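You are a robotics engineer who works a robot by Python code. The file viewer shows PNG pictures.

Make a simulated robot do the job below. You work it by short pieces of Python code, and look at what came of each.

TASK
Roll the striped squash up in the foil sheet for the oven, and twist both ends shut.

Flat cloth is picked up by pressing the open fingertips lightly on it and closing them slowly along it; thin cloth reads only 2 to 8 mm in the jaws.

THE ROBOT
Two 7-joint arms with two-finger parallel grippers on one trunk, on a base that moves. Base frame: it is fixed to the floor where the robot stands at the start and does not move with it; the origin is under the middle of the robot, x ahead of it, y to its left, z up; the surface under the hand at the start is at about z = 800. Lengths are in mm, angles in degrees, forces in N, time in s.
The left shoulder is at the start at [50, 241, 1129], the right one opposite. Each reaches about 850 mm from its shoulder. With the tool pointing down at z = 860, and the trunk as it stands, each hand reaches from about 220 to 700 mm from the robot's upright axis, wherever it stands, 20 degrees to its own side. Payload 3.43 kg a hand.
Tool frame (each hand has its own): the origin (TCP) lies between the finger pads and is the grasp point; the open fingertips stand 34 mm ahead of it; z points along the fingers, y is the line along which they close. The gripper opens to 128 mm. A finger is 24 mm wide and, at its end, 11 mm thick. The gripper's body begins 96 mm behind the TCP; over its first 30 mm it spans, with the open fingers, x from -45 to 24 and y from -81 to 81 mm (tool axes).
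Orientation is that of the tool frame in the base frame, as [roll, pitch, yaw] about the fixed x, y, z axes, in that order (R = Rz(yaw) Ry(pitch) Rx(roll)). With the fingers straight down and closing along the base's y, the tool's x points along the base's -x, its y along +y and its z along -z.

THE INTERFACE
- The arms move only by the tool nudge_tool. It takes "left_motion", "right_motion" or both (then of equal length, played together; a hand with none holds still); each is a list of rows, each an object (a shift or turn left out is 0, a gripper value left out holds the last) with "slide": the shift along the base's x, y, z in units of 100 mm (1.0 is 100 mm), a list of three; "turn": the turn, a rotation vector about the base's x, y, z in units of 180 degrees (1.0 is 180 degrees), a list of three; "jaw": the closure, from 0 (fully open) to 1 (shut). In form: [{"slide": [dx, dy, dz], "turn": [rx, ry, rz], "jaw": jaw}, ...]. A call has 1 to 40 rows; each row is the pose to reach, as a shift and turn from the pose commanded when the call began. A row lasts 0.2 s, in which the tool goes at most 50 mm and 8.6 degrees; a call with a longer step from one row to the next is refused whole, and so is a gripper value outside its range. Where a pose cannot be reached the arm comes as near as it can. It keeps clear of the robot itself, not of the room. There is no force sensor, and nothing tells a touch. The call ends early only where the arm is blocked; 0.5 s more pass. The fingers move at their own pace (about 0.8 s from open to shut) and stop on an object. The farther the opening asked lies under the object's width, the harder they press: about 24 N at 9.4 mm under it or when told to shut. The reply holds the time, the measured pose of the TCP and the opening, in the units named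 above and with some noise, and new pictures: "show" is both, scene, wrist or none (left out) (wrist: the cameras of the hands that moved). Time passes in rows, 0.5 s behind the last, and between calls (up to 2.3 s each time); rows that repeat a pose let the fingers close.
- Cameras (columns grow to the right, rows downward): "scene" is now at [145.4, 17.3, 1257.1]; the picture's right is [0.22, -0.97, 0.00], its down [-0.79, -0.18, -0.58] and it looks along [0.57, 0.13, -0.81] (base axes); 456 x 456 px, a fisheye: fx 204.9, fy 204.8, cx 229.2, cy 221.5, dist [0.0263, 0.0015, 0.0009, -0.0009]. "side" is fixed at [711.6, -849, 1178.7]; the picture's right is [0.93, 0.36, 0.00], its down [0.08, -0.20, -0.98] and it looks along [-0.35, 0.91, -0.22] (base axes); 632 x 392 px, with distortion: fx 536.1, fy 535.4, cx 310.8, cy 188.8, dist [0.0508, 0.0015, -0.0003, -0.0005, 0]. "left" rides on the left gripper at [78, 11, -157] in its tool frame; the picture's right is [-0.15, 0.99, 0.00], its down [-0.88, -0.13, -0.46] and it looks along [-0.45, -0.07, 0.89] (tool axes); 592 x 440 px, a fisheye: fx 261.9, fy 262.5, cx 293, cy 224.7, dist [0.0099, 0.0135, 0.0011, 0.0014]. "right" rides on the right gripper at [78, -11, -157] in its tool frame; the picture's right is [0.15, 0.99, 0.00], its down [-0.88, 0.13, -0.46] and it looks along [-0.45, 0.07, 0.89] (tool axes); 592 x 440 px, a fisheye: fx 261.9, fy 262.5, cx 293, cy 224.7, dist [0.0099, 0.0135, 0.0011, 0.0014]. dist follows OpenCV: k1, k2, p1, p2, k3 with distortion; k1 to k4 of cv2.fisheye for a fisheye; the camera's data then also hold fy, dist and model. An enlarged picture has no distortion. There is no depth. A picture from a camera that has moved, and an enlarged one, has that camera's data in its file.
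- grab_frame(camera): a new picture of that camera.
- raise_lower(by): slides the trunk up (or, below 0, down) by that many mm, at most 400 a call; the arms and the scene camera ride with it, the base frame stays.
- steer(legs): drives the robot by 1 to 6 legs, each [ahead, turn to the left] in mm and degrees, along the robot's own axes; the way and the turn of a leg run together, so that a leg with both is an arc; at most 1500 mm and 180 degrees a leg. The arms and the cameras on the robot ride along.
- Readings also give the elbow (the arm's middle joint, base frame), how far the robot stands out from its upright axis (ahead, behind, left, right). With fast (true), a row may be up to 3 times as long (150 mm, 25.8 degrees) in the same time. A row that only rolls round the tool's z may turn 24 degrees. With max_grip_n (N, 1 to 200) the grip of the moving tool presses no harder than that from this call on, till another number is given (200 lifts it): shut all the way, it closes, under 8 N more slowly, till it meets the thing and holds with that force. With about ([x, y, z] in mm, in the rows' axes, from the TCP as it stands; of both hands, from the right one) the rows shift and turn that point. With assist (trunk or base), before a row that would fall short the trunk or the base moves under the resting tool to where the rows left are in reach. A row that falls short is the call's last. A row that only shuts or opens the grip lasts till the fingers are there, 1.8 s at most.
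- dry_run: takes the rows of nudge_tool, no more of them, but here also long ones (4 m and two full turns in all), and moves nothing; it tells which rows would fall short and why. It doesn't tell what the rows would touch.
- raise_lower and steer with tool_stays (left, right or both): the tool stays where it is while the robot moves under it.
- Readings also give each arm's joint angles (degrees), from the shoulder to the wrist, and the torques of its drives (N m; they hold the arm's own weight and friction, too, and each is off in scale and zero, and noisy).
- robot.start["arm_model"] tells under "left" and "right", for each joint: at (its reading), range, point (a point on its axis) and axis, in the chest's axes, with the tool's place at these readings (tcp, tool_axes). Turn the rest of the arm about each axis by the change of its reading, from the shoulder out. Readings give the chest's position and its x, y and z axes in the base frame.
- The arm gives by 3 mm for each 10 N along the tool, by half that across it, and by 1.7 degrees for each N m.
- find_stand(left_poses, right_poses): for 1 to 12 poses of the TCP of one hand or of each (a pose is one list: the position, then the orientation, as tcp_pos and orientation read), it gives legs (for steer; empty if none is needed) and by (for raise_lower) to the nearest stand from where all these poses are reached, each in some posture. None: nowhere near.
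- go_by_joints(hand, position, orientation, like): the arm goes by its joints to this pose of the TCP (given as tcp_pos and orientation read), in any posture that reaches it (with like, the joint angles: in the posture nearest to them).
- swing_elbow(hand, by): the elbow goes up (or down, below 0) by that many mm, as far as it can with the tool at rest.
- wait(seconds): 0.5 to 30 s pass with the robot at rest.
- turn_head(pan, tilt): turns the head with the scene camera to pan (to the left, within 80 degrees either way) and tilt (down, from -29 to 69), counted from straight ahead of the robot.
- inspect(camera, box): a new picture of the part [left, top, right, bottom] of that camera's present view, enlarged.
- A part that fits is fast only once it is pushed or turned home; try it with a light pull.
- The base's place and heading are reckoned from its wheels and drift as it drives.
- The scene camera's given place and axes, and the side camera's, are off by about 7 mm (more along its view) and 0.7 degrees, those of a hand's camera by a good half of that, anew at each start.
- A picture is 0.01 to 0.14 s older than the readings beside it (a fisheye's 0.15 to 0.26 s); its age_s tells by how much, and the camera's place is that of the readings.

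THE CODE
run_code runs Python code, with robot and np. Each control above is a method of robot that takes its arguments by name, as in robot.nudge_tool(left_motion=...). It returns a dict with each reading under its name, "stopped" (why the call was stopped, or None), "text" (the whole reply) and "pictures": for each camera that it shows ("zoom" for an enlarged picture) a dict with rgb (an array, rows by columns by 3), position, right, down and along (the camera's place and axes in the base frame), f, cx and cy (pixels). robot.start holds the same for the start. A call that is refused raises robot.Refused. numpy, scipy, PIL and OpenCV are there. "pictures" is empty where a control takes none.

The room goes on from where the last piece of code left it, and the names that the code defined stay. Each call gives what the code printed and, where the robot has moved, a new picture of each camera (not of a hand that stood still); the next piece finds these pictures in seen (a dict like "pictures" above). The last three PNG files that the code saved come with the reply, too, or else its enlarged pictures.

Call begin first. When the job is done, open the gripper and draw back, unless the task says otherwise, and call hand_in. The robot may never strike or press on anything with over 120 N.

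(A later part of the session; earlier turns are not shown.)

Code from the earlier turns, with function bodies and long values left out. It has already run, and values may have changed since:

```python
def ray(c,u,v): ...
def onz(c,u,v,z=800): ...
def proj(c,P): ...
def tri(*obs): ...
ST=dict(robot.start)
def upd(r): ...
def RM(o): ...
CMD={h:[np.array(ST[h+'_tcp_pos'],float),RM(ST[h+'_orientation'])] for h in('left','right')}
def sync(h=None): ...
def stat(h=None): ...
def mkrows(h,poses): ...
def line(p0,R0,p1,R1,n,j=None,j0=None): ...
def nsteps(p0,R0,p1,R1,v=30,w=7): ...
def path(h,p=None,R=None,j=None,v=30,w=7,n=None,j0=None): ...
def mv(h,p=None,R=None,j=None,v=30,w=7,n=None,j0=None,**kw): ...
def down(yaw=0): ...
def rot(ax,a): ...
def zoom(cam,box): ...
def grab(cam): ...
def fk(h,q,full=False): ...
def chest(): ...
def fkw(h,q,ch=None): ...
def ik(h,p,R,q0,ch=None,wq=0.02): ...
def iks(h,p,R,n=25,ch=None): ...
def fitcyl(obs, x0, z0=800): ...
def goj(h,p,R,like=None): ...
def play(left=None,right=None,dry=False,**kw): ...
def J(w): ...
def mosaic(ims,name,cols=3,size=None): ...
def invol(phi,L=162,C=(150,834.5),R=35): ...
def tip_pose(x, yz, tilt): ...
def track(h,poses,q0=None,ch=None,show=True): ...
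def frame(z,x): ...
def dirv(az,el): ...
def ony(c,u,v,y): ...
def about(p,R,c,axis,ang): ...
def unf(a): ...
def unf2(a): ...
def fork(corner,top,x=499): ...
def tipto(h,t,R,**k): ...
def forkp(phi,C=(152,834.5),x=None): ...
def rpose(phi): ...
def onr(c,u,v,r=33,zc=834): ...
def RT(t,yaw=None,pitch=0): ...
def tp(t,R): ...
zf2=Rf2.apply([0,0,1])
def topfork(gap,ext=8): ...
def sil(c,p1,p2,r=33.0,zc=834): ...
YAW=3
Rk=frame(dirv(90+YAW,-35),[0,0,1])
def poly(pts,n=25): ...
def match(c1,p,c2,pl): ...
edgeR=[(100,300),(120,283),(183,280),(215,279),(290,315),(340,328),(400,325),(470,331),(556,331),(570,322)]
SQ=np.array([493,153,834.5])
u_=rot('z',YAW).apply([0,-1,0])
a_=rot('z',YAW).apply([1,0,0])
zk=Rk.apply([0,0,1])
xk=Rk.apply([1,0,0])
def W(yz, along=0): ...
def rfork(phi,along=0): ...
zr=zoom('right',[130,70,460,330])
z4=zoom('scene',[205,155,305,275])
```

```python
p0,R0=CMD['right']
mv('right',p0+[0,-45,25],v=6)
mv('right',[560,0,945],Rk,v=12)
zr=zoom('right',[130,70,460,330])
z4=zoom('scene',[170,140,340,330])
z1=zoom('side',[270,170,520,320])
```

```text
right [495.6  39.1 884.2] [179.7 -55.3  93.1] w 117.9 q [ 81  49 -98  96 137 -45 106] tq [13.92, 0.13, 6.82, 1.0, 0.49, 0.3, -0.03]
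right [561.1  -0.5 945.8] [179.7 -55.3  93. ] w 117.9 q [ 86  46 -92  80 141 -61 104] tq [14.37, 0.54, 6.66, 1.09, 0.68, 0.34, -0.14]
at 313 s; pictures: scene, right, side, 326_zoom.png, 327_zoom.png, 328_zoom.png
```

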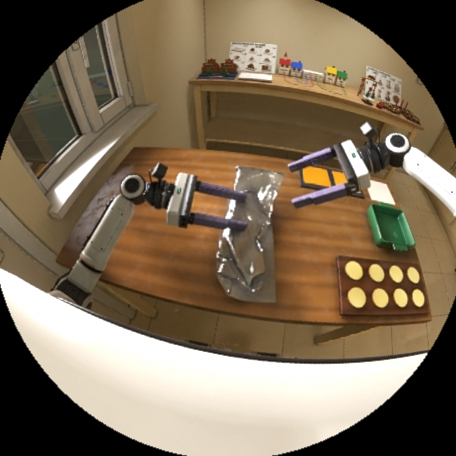

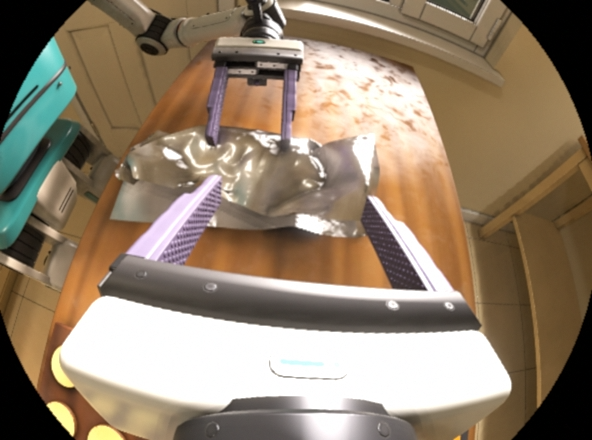

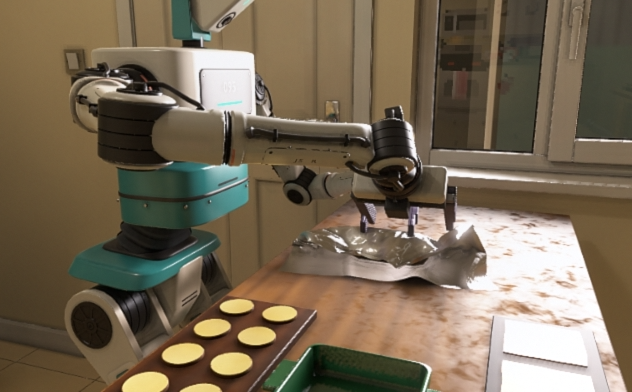

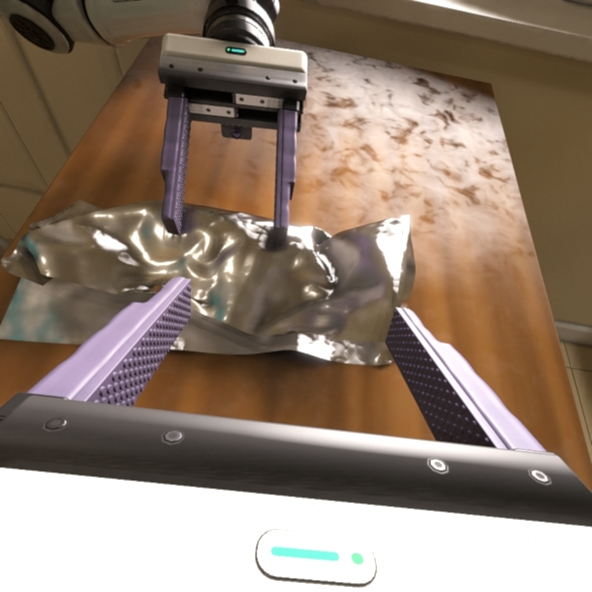

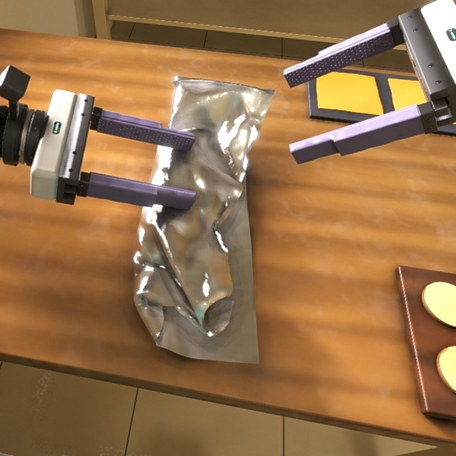

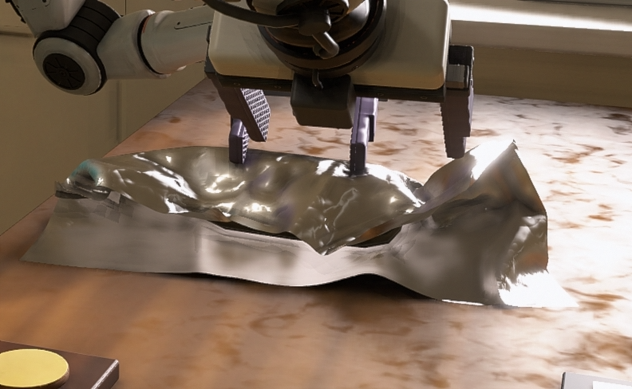

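```python
edgeS=[(322,254),(375,235),(420,215),(460,190),(475,178),(500,155),(515,140)]
for p in [(274,92),(258,130),(245,160),(243,190),(174,77),(220,82)]:
    print(p,match(z4,p,z1,edgeS))
print(tri((z4,174,77),(zr,408,216)),tri((z4,174,77),(z1,515,140)),tri((z4,174,77),(z1,545,208)))
```

```text
(274, 92) (array([639.4,  44.5, 906.1]), [0.1, 0.1])
(258, 130) (array([602.9,  57.5, 869. ]), [0.3, 0.3])
(245, 160) (array([568.3,  69.1, 843.5]), [0.2, 0.2])
(243, 190) (array([530.9,  66.6, 824.5]), [0.1, 0.1])
(174, 77) (array([652.5, 181.1, 895. ]), [6.1, 6.1])
(220, 82) (array([650.3, 117.6, 904.2]), [0.1, 0.1])
(array([651. , 179.5, 895.4]), [7.1, 7.1]) (array([652.5, 181.1, 895. ]), [6.1, 6.1]) (array([684.7, 182.8, 855.3]), [19.1, 19.1])
at 313 s; pictures: none, as the robot has not moved
```

```python
def cpath(pts,Rr,corner=-12,step=6):
    xk_=Rr.apply([1,0,0]);zk_=Rr.apply([0,0,1]);out=[]
    pts=np.array(pts,float)
    for i in range(len(pts)-1):
        n=int(np.ceil(np.linalg.norm(pts[i+1]-pts[i])/step))
        for s in range(1,n+1): out.append((pts[i]+(pts[i+1]-pts[i])*s/n-corner*xk_-34*zk_,Rr,None))
    return out
pts=[(615,66,935),(615,66,890),(618,73,852),(622,90,824),(624,108,815)]
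P=cpath(pts,Rk)
mv('right',P[0][0]+[0,0,6],Rk,v=12,j=J(30))
play(right=P);stat('right')
zr=zoom('right',[130,70,460,330])
z4=zoom('scene',[170,140,340,330])
z1=zoom('side',[270,170,520,320])
```

```text
right [616.1  45.1 965.3] [-179.9  -55.    93. ] w 53.9 q [ 87  31 -90  60 142 -67 104] tq [16.72, -0.25, 6.34, 0.39, 0.65, 0.32, -0.1]
right [625.7  85.7 843.7] [179.7 -55.   93.5] w 30.5 q [ 74  20 -88  46 138 -63  93] tq [16.92, -0.71, 5.49, 0.92, 0.7, -0.01, -0.13]
at 321 s; pictures: scene, right, side, 332_zoom.png, 333_zoom.png, 334_zoom.png
```

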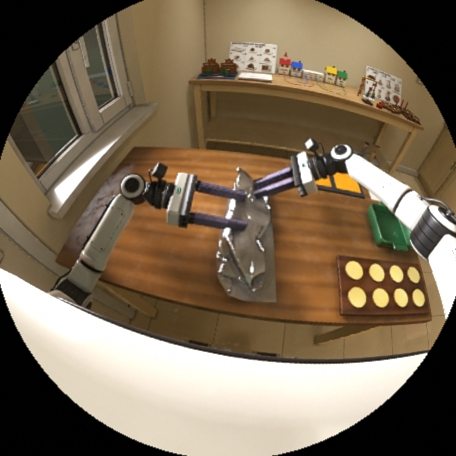

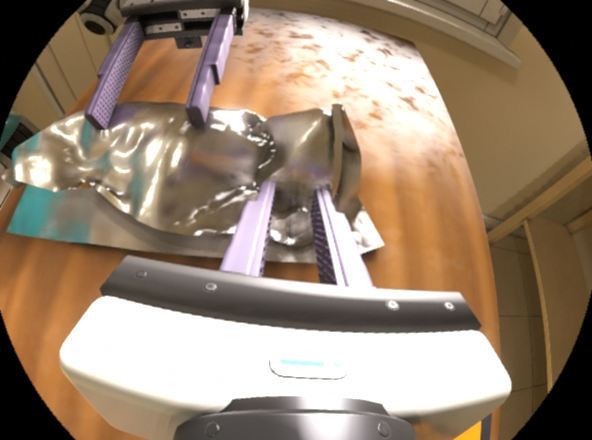

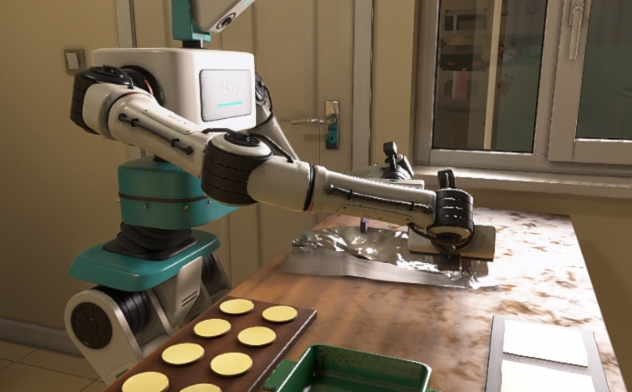

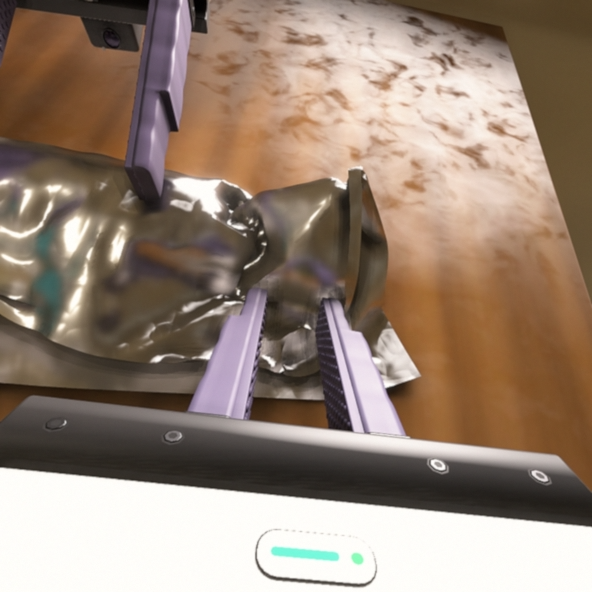

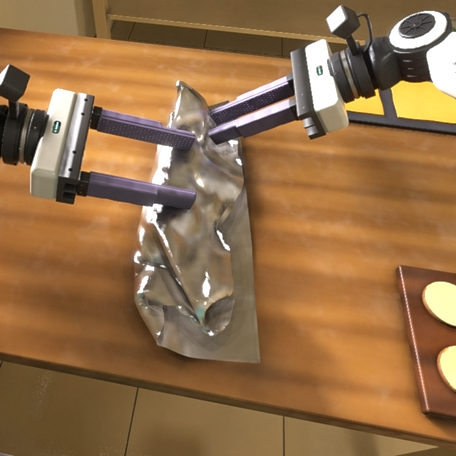

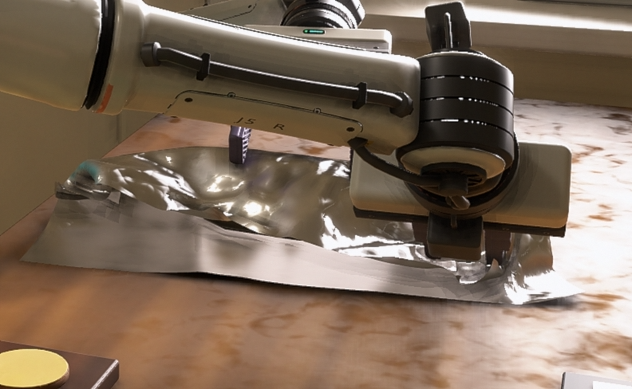

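```python
p0,R0=CMD['right']
mv('right',p0+[0,-30,35],v=8)
mv('right',[600,20,940],v=12)
pts=[(385,92,915),(385,92,880),(385,92,850),(385,100,826),(385,116,814)]
P=cpath(pts,Rk)
_=track('right',[P[0],P[-1]])
mv('right',[385,30,955],Rk,v=20,j=J(50))
mv('right',P[0][0],Rk,v=12)
play(right=P);stat('right')
zr=zoom('right',[130,70,460,330])
p0,R0=CMD['right']
mv('right',p0+[0,-30,35],v=8)
mv('right',[470,0,945],v=12,j=J(100))
z4=zoom('scene',[170,140,340,330])
z1=zoom('side',[270,170,520,320])
```

```text
right [625.3  56.3 877.9] [179.7 -55.   93.4] w 30.5 q [ 78  25 -89  51 140 -65  95] tq [18.12, 0.55, 5.79, 1.13, 0.72, 0.04, -0.05]
right [601.3  19.8 938.1] [179.6 -55.   93.4] w 30.5 q [ 83  36 -88  65 139 -66 103] tq [16.41, 0.43, 6.46, 0.95, 0.83, 0.11, -0.08]
[386.1  71.1 938.5] [ 86  58 -97 124 119 -37 134] err 0.0 elb [ 263.4 -388.9 1112.8] wr [ 396.3 -122.  1073.8]
[386.1  95.1 843.3] [  76   50 -103  117  112  -27  129] err 0.0 elb [ 286.9 -363.  1069.4] wr [396.3 -98.  978.7]
right [384.2  28.1 953.2] [179.7 -54.9  93.1] w 50.5 q [ 88  66 -96 125 126 -42 126] tq [9.01, -0.56, 5.6, 0.62, 0.54, 0.49, -0.03]
right [386.8  71.5 937.6] [-179.8  -55.    92.9] w 50.5 q [ 87  57 -98 124 119 -36 134] tq [10.12, -0.23, 5.85, 0.87, 0.25, 0.74, 0.0]
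right [385.5  95.1 841.9] [179.9 -55.1  93. ] w 50.3 q [  78   50 -105  117  114  -26  128] tq [10.48, 0.12, 5.6, 1.87, 0.1, 0.7, -0.04]
right [386.3  65.7 877.6] [179.9 -54.8  93. ] w 50.2 q [  82   57 -103  121  119  -31  125] tq [10.58, -0.45, 6.1, 1.78, 0.32, 0.52, -0.05]
right [470.4  -0.3 944.1] [179.8 -55.   93.1] w 100.3 q [ 85  59 -91 104 135 -53 114] tq [12.37, 0.56, 6.59, 0.55, 0.58, 0.47, -0.09]
at 337 s; pictures: scene, right, side, 341_zoom.png, 344_zoom.png, 345_zoom.png
```

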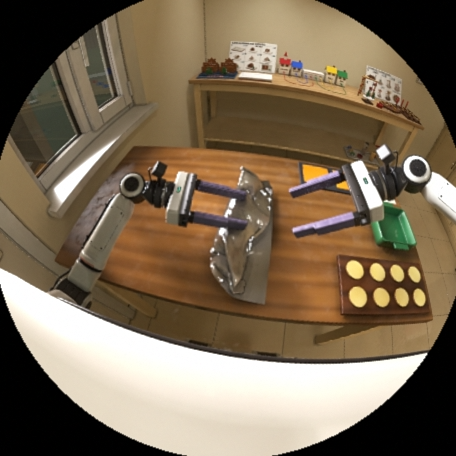

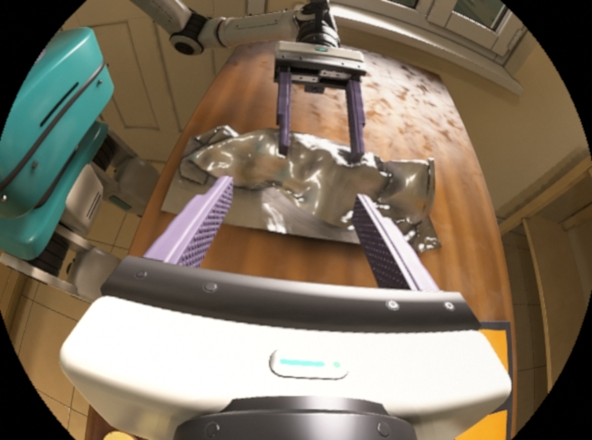

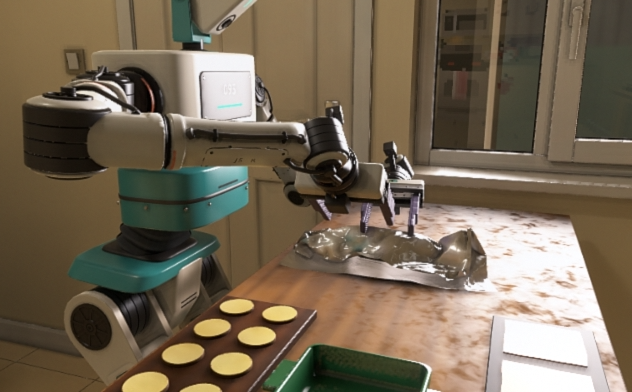

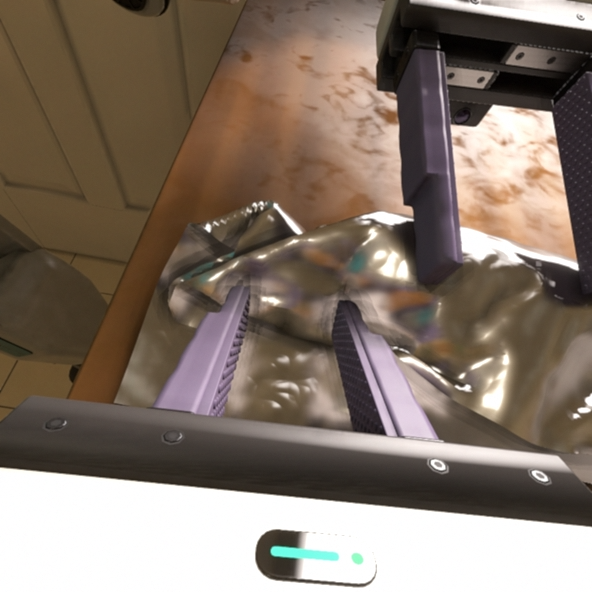

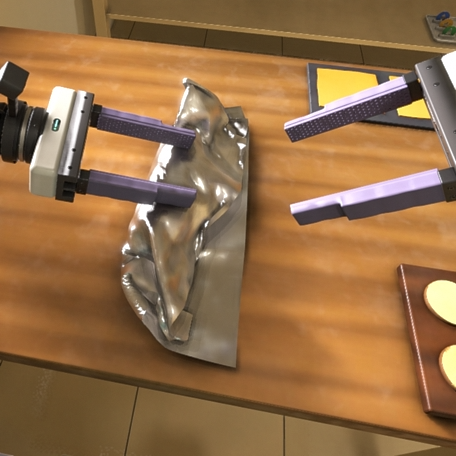

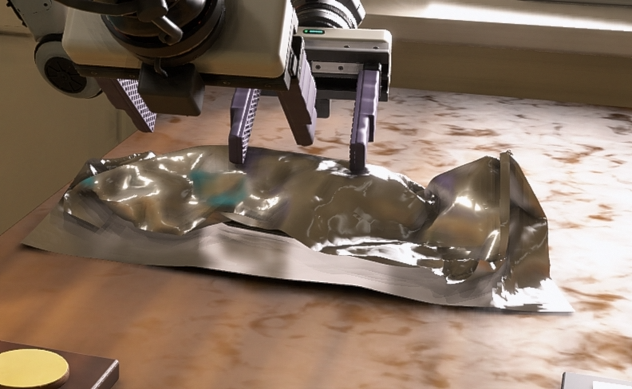

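```python
print('lower edge',onz(z4,236,368),onz(z4,250,150),'back',onz(z4,137,208,835),onz(z4,160,145,835))
YAW=-4
Rg=RT(0)
t1=np.array([494,137,905.])
r=play(right=path('right',tp(t1,Rg),Rg,v=15)+[(tp([494,137,818],Rg),Rg,None)],dry=True)
mv('right',tp([494,100,930],RT(15)),RT(15),v=12,w=7,j=0)
mv('right',tp(t1,Rg),Rg,v=10,w=4)
zr=zoom('right',[170,60,430,320])
```

```text
lower edge [307.2  58.  800. ] [626.5  58.2 800. ] back [465.6 197.3 835. ] [578.7 188.6 835. ]
every row is in reach
right [494.6  91.  962.3] [164.9   0.  176. ] w 128.1 q [103  24 -95  93 106 -76  73] tq [14.78, -0.74, 5.88, -1.35, 0.11, 0.3, -0.15]
right [494.1 137.1 938.3] [-180.    -0.1  176. ] w 128.1 q [104   4 -99  77 105 -85  76] tq [15.73, 0.95, 5.81, -1.54, -0.16, -0.02, 0.0]
at 342 s; pictures: scene, right, side, 350_zoom.png
```

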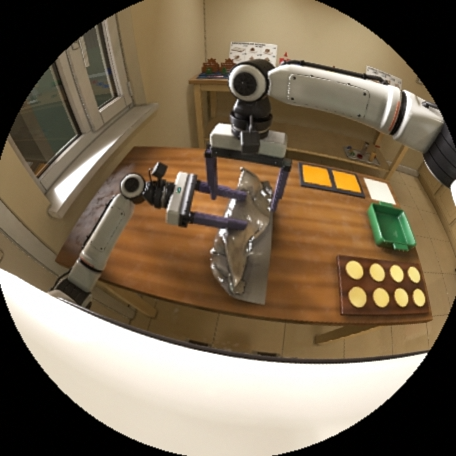

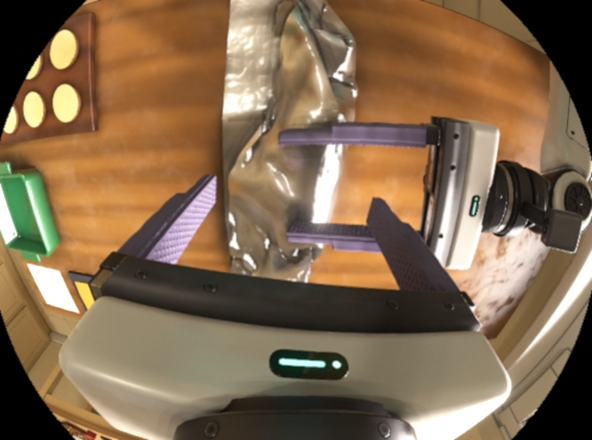

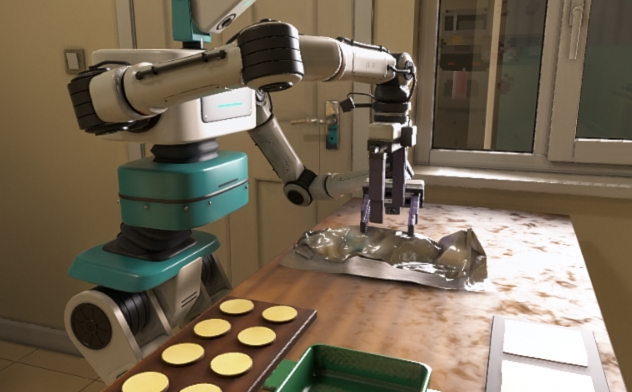

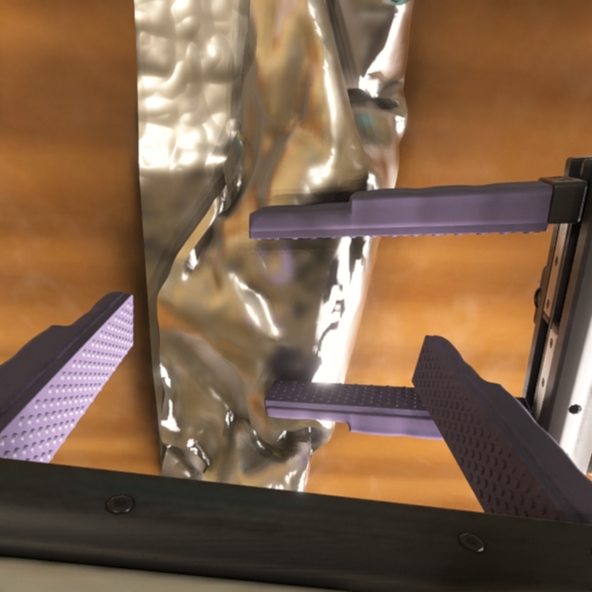

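```python
print('back',[onz(zr,*p,838) for p in[(397,185),(377,245),(345,375)]])
print('edge',[onz(zr,*p,z) for p,z in[((238,170),825),((215,205),822),((185,250),815),((160,295),810),((162,400),808)]])
print('lower',[onz(zr,*p,803) for p in[(135,20),(142,220),(158,420)]])
print('fork tips',onz(zr,250,225,880),onz(zr,266,400,880))
```

```text
back [array([430. , 192.3, 838. ]), array([459.9, 187.4, 838. ]), array([537.2, 181.3, 838. ])]
edge [array([429.9, 111.3, 825. ]), array([448.4,  99.3, 822. ]), array([475.1,  81.5, 815. ]), array([504.7,  64.9, 810. ]), array([580.1,  63.2, 808. ])]
lower [array([366.8,  55.7, 803. ]), array([462.2,  54.2, 803. ]), array([599.7,  58.6, 803. ])]
fork tips [448.9 121.3 880. ] [535.2 134.1 880. ]
at 342 s; pictures: none, as the robot has not moved
```

```python
YAW=-5;Rg=RT(0)
tipto('right',[494,147,890],Rg,v=8,j=J(100))
tipto('right',[494,147,826],Rg,v=6)
a=zoom('right',[170,60,430,320])['rgb']
mv('right',j=J(80),j0=J(100),n=6)
mv('right',j=J(72),j0=J(80),n=4)
mv('right',j=J(66),j0=J(72),n=4)
mv('right',j=J(58),j0=J(66),n=4)
b=zoom('right',[170,60,430,320])['rgb']
z1=zoom('side',[270,170,520,320])
mosaic([a,b,z1['rgb']],'a.png',2)
```

```text
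right [493.8 146.7 924.4] [-179.7   -0.1  175.2] w 99.3 q [ 102    2 -100   76  104  -84   77] tq [14.77, 0.43, 5.96, -1.25, -0.09, 0.02, -0.04]
right [493.5 148.3 860.6] [-179.7   -0.1  175.2] w 99.4 q [  96    2 -104   76  100  -78   78] tq [15.78, 0.73, 5.59, -0.64, -0.2, 0.08, -0.05]
right [493.2 148.6 860.6] [-179.9    0.1  175.1] w 79.7 q [  96    2 -104   76   99  -78   78] tq [15.26, 1.26, 5.65, -0.92, -0.18, -0.25, -0.08]
right [493.2 148.6 861. ] [179.6   0.1 175.2] w 71.5 q [  96    2 -104   76   99  -78   78] tq [15.54, 2.39, 5.0, -1.89, -0.51, -0.65, -0.06]
right [494.  150.1 860.5] [180.   -0.2 175.2] w 70.0 q [  96    2 -104   76   99  -78   78] tq [14.78, 1.27, 4.35, -1.22, -0.38, -0.79, 0.04]
right [493.9 150.  860.5] [179.9   0.1 175.1] w 70.0 q [  96    2 -104   76   99  -78   78] tq [14.59, 1.72, 4.55, -1.37, -0.36, -0.75, 0.01]
at 352 s; pictures: scene, right, side, a.png
```

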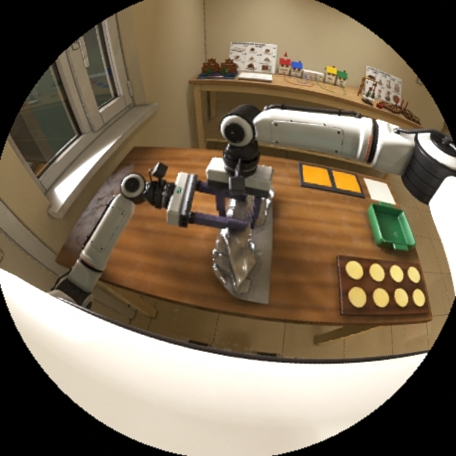

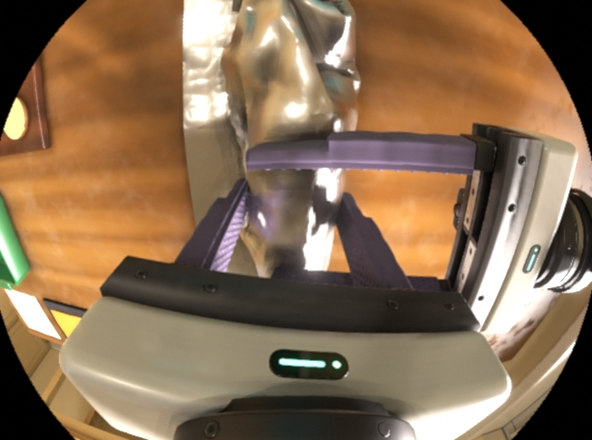

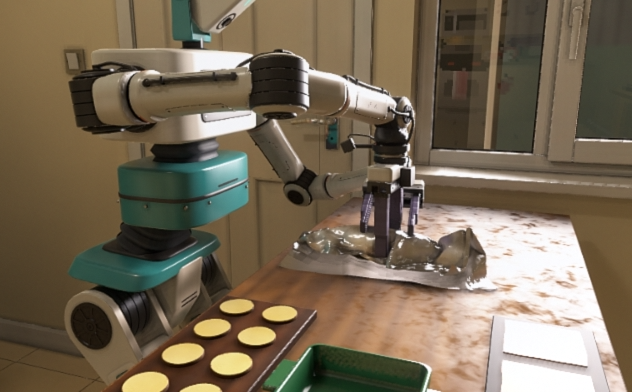

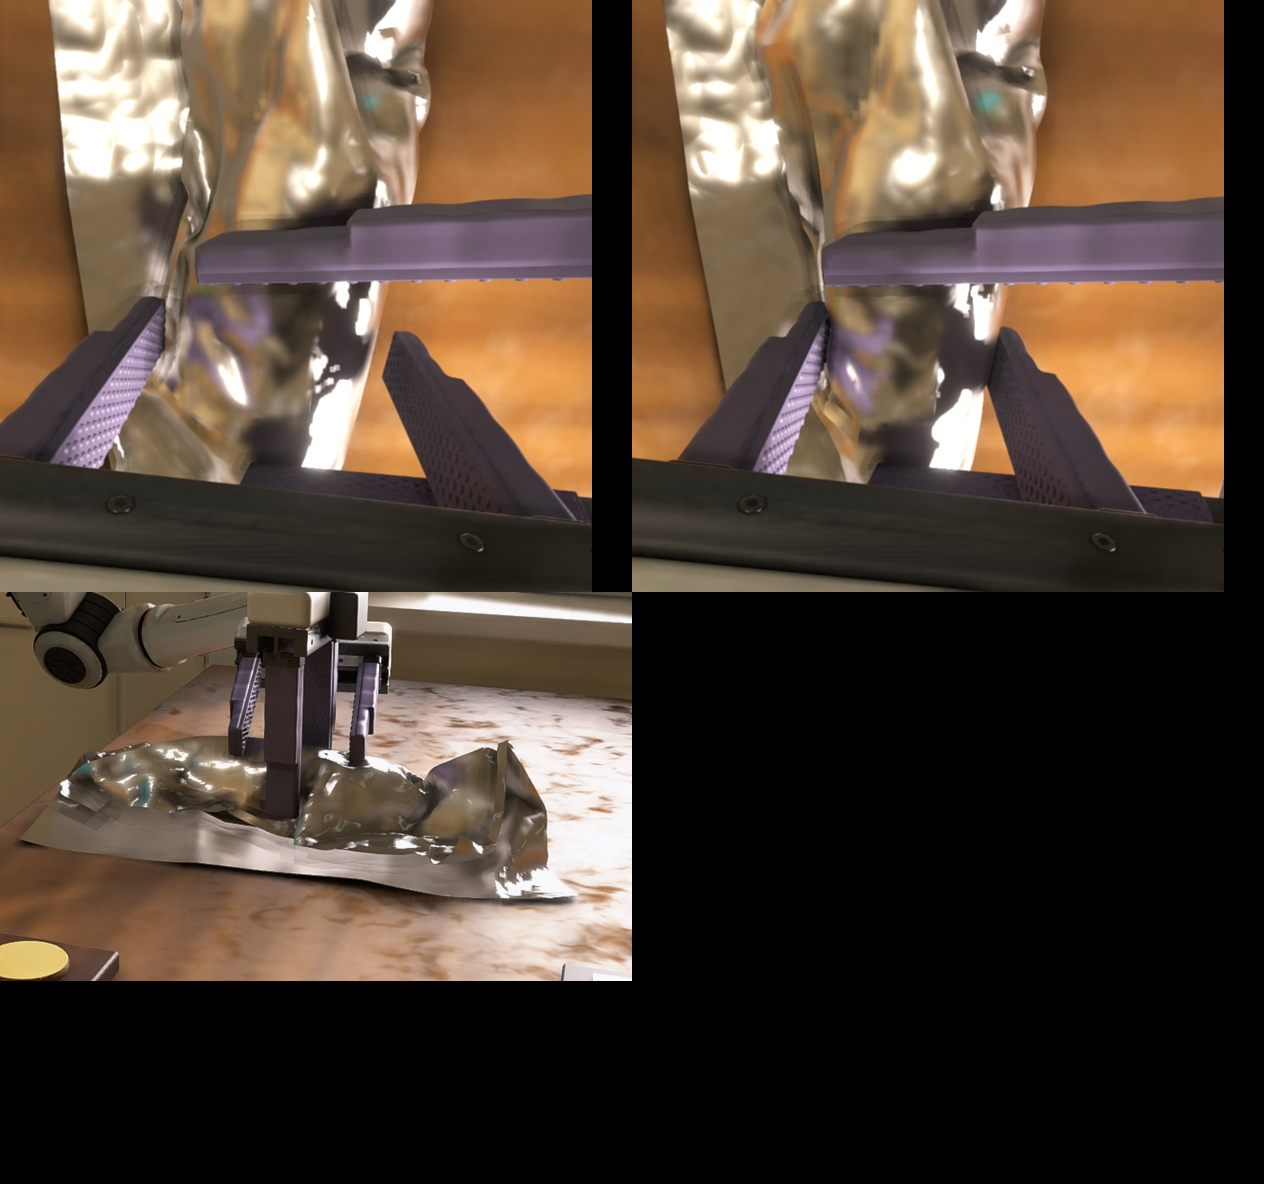

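```python
pL,RL=CMD['left']
mv('left',pL+[0,0,15],v=5)
mv('left',pL+[-8,110,15],v=12)
CMD['right'][0]=CMD['right'][0]+[0,2,0]*np.array([0,0,0])
AX=np.array([494,149.5,834.5]);DG=26.0 # axis lies DG mm ahead of the TCP
def held(ax,t,yaw=None):
    R=RT(t,yaw);return np.array(ax,float)-DG*R.apply([0,0,1]),R,None
play(right=[held(AX+[0,0,z],0) for z in (3,7,12,17,22,27)]);stat('right')
z1=zoom('side',[270,170,520,320])
zl=zoom('left',[130,70,460,330])
```

```text
left [490.2 161.1 896.8] [179.1 -75.  -81.1] w 79.8 q [ 19  26 -16 101  97 -70 119] tq [10.25, 3.53, 2.85, 6.15, 0.84, 0.47, 0.05]
left [481.6 272.3 897.3] [179.2 -75.2 -81.2] w 79.8 q [ 15  36  -5  96 109 -80 111] tq [9.15, 6.22, 3.31, 5.68, 0.98, 0.18, 0.01]
right [495.8 149.  887.4] [-180.     0.2  174.9] w 68.6 q [  99    2 -102   76  102  -80   78] tq [16.87, 1.04, 6.86, -1.95, -0.04, -0.07, -0.12]
at 357 s; pictures: scene, right, left, side, 365_zoom.png, 366_zoom.png
```

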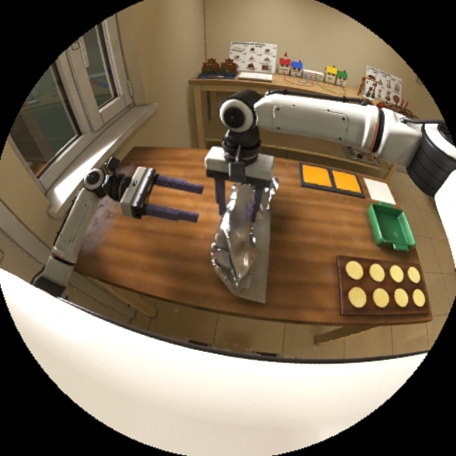

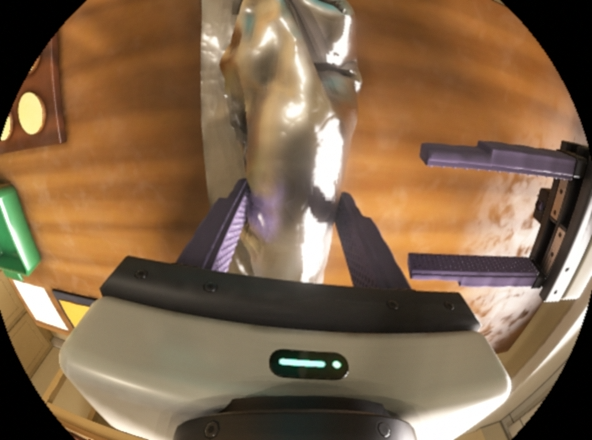

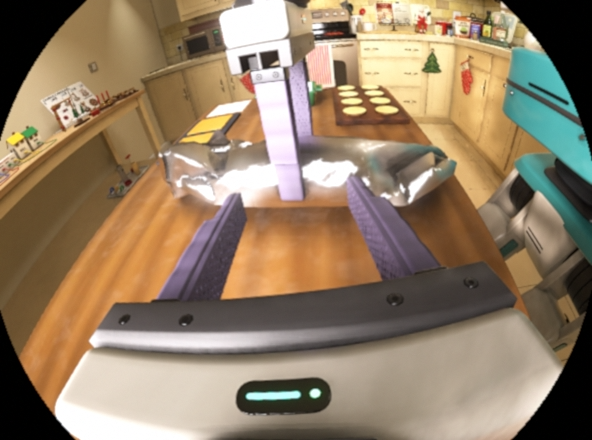

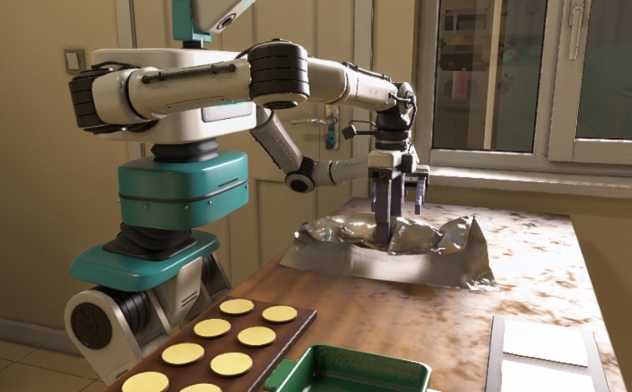

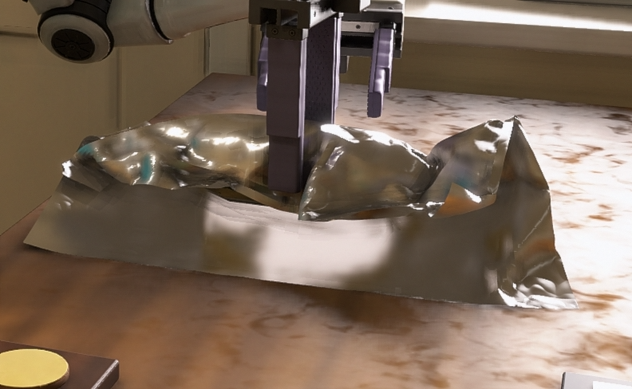

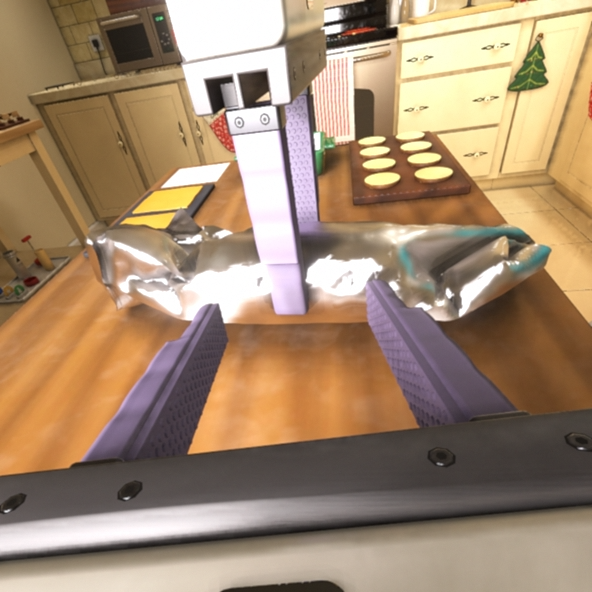

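```python
P=[held(AX+[0,0,27],t) for t in np.arange(3,37,3)]
play(right=P);stat('right')
a=zoom('right',[170,60,430,320])['rgb'];a2=zoom('side',[270,170,520,320])['rgb']
P=[held(AX+[0,0,27-13*(t-36)/27],t) for t in np.arange(39,64,3)]
play(right=P);stat('right')
b=zoom('right',[170,60,430,320])['rgb'];b2=zoom('side',[270,170,520,320])['rgb']
mosaic([a,b,a2,b2],'a.png',2)
```

```text
right [493.2 133.4 881.4] [144.1  -0.1 175. ] w 67.8 q [ 86  30 -94  99  97 -50  70] tq [16.66, -0.56, 8.21, 0.87, 0.22, 1.23, -0.03]
right [491.9 126.2 859.2] [117.2  -0.1 175.1] w 67.8 q [ 62  41 -81  99 116 -33  34] tq [14.75, 0.61, 7.69, 3.75, 0.71, 1.09, -0.02]
at 362 s; pictures: scene, right, side, a.png
```

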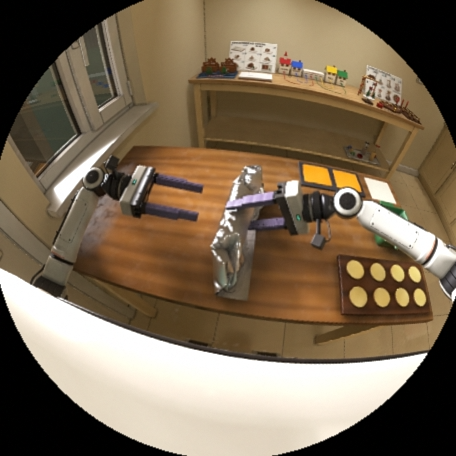

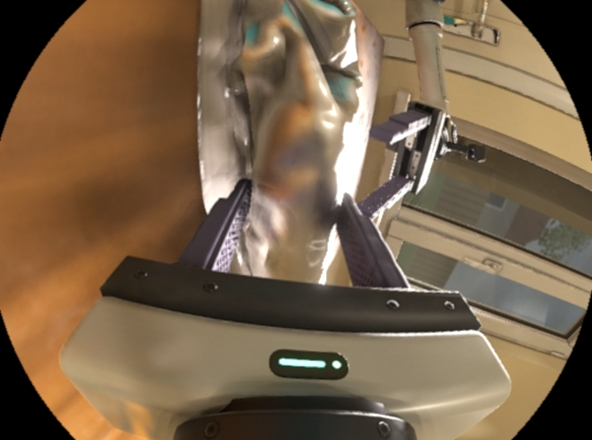

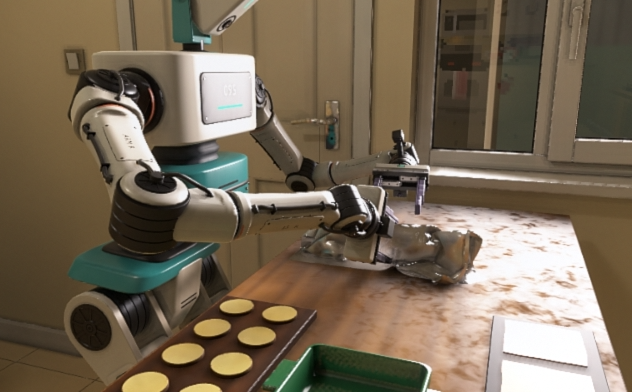

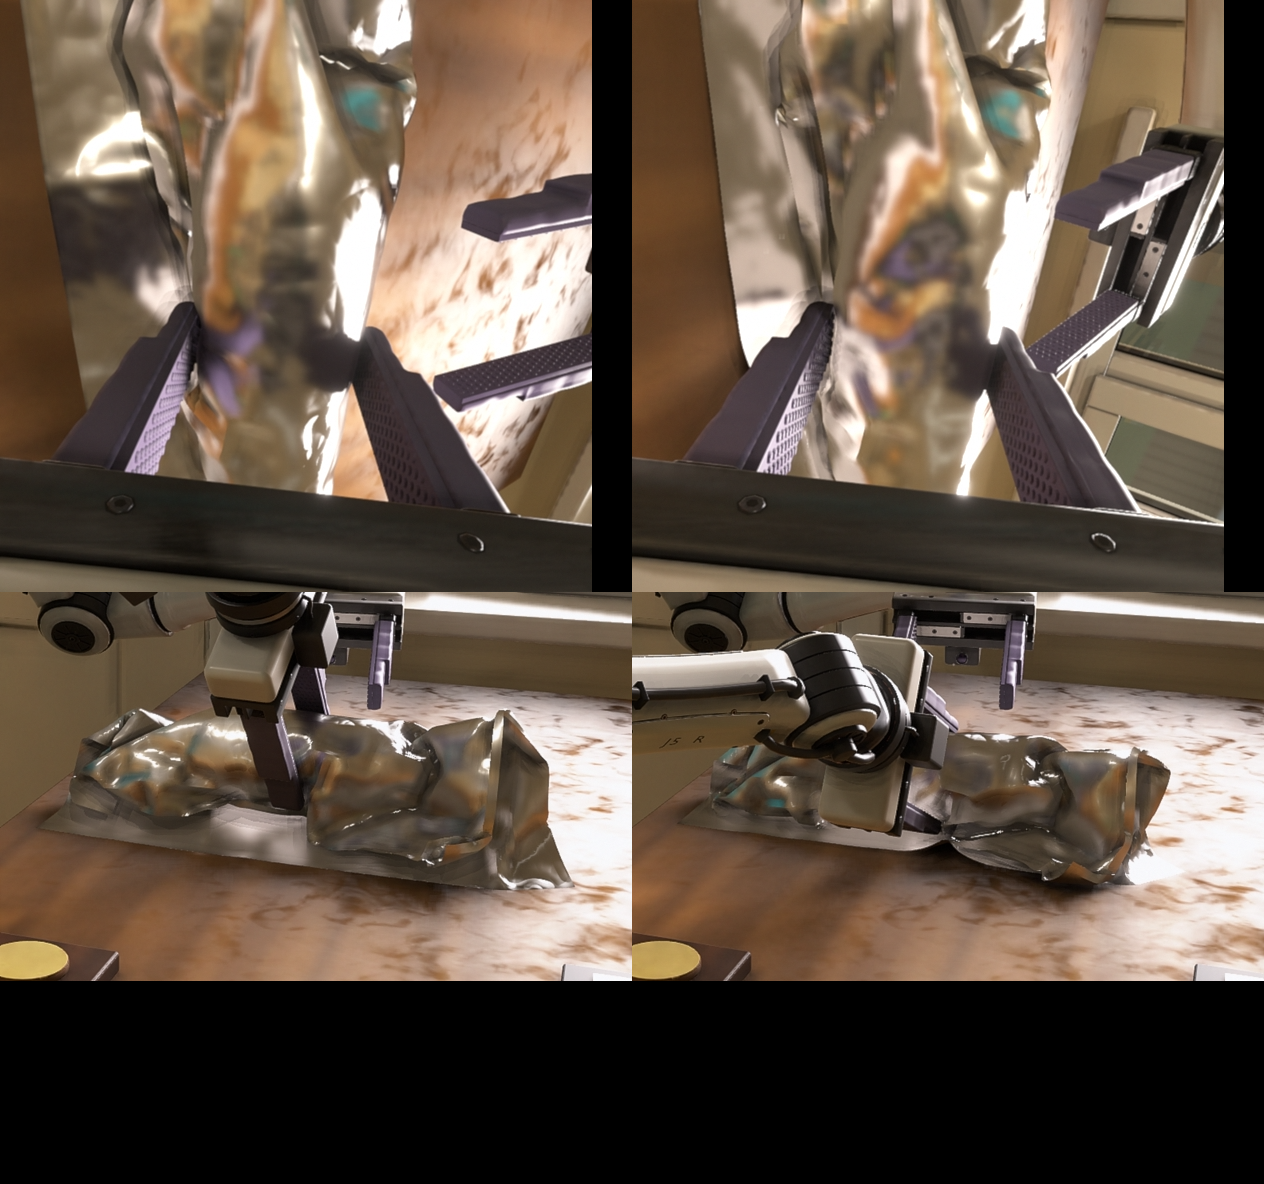

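```python
mv('left',[500,290,980],v=15)
r=upd(robot.swing_elbow(hand='left',by=60));print(ST['left_elbow'],ST['stands out'])
P=path('left',[540,230,1000],RT(-20),w=6)
_=track('left',P[::4]+P[-1:])
play(left=P,dry=True)
```

```text
left [499.1 292.1 979.4] [179.1 -75.  -81. ] w 79.8 q [ 26  40  -4  96 113 -83 121] tq [10.44, 6.38, 3.61, 5.14, 0.93, 0.43, 0.05]
[183.2, 593.9, 971.9] [529.0, 280.0, 561.0, 494.0]
[502.1 286.8 981.1] [ 35  53 -25  94 127 -73 109] err 0.0 elb [200.1 586.5 975.4] wr [ 481.5  511.6 1050. ]
[510.5 274.2 985.3] [ 49  46 -31  86 119 -88  96] err 0.0 elb [254.2 560.  989.6] wr [ 527.   484.7 1090.8]
[518.9 261.6 989.5] [ 60  40 -37  81 111 -98  82] err 0.0 elb [ 296.8  533.3 1014.2] wr [ 556.8  443.2 1135.4]
[527.4 248.9 993.7] [  69   35  -43   79  102 -104   67] err 0.0 elb [ 326.2  509.1 1041.1] wr [ 567.2  391.9 1177.2]
[535.8 236.3 997.9] [  75   31  -48   81   93 -106   53] err 0.0 elb [ 344.2  490.  1064.5] wr [ 558.1  337.  1210.2]
[ 540.  230. 1000.] [  77   29  -51   84   89 -107   47] err 0.0 elb [ 349.9  482.8 1074. ] wr [ 547.   310.4 1221.8]
every row is in reach
at 366 s; pictures: scene, left, side
```

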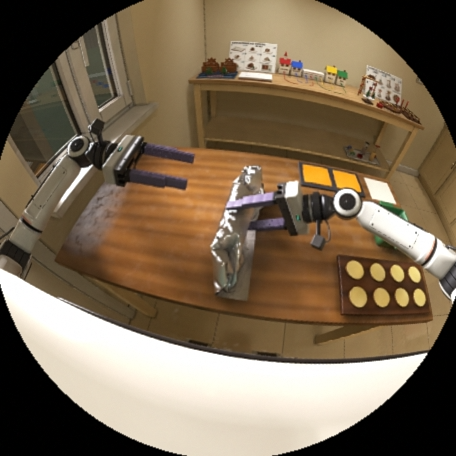

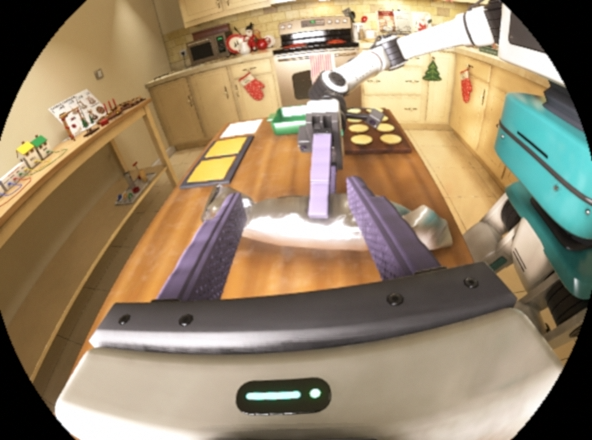

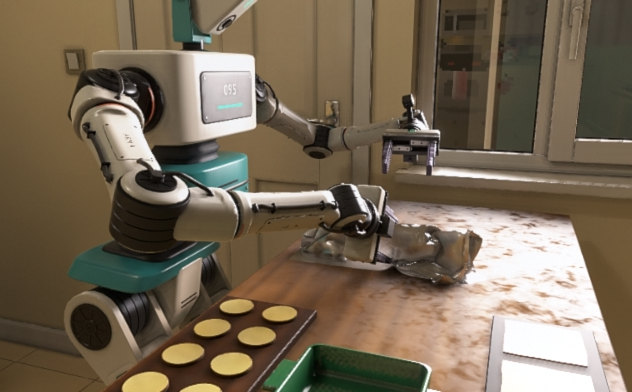

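```python
play(left=P);stat('left');print(ST['left_elbow'])
r=upd(robot.swing_elbow(hand='left',by=70));print(ST['left_elbow'])
mv('left',[590,150,1000],RT(-5),v=15,w=4,j=0)
zl=zoom('left',[170,40,430,300])
z1=zoom('side',[370,210,500,300])
z4=zoom('scene',[200,155,300,305])
```

```text
left [539.3 228.9 999.7] [-159.8   -0.2  174.7] w 79.8 q [  81   31  -57   83   93 -103   46] tq [15.63, 0.54, 4.9, 2.01, 0.12, 0.24, 0.01]
[347.7, 491.8, 1089.7]
[333.7, 511.4, 1160.3]
left [590.5 150.7 999.5] [-175.1    0.1  175.2] w 128.0 q [102  10 -90  57 103 -95  43] tq [17.16, 0.78, 4.42, 0.02, 0.13, -0.13, 0.01]
at 373 s; pictures: scene, left, side, 382_zoom.png, 383_zoom.png, 384_zoom.png
```

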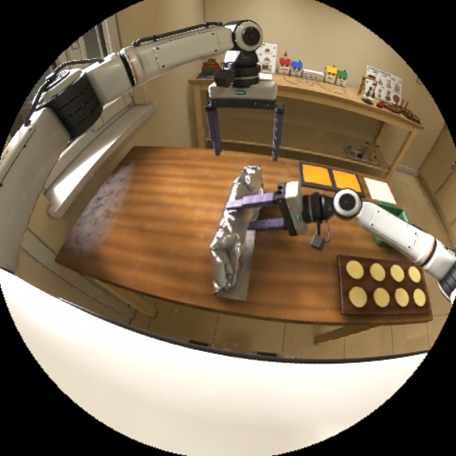

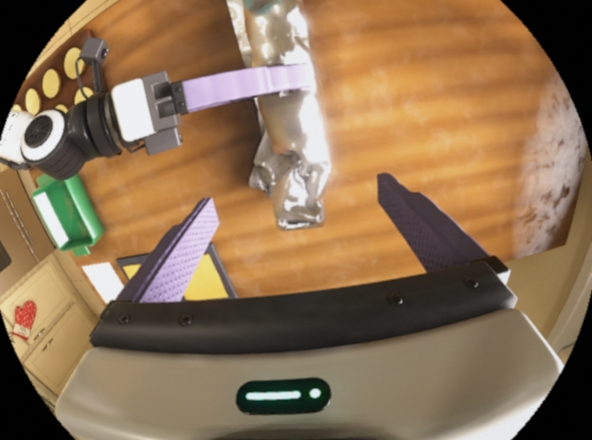

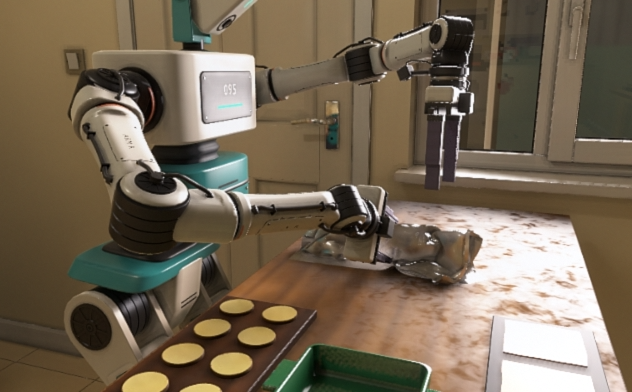

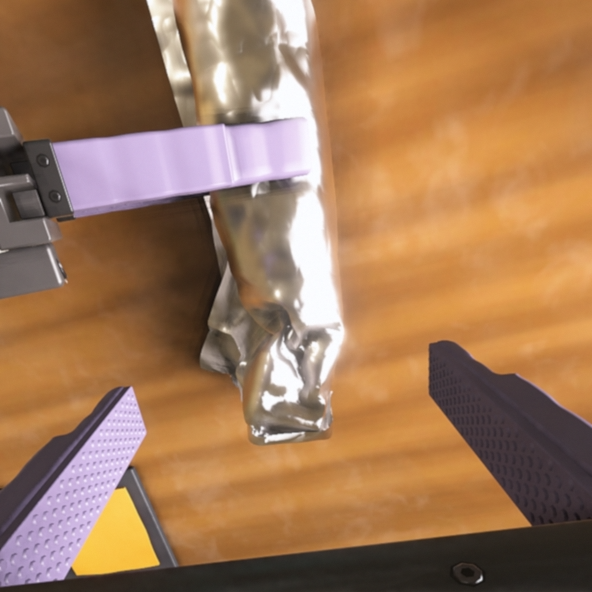

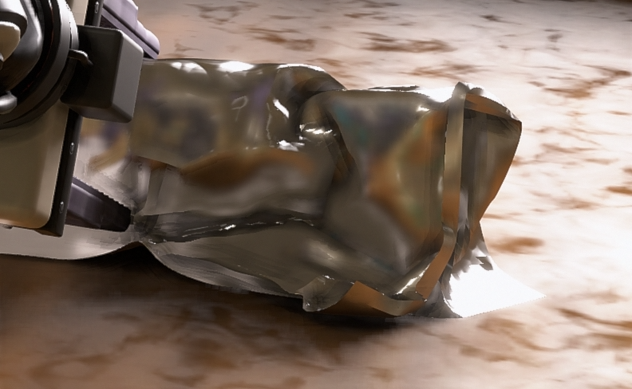

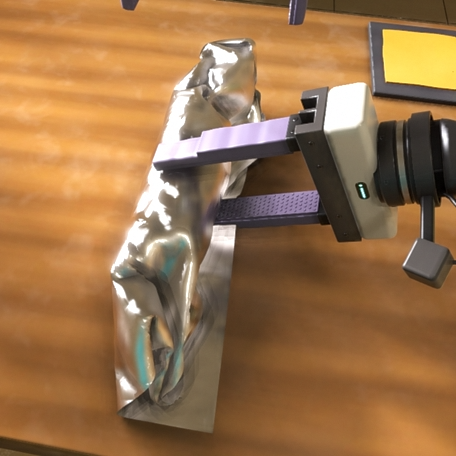

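```python
mv('left',[540,300,1010],RT(-15),v=15)
def back1(t):
    if t>=35: y=140+9.5*(t-35)/28; z=835+13.5*(t-35)/28+3*np.sin(np.pi*(t-35)/28)
    else: y=140+35*np.radians(35-t); z=834.3
    return held([494-0.087*(149.5-y),y,z],t)
play(right=[back1(t) for t in np.arange(60,-6,-3)]);stat('right')
z1=zoom('side',[270,170,520,320])
z4=zoom('scene',[170,140,340,330])
```

```text
left [ 539.4  299.3 1010.7] [-165.     0.1  175. ] w 128.0 q [101  42 -86  83 109 -93  38] tq [14.21, -0.54, 5.68, 0.13, 0.18, 0.06, 0.01]
right [495.9 162.9 861.7] [-179.4    0.2  174.8] w 68.0 q [  96   -1 -103   72   99  -80   78] tq [15.46, -2.27, 6.25, -0.56, -0.36, 0.82, -0.27]
at 381 s; pictures: scene, right, left, side, 388_zoom.png, 389_zoom.png
```

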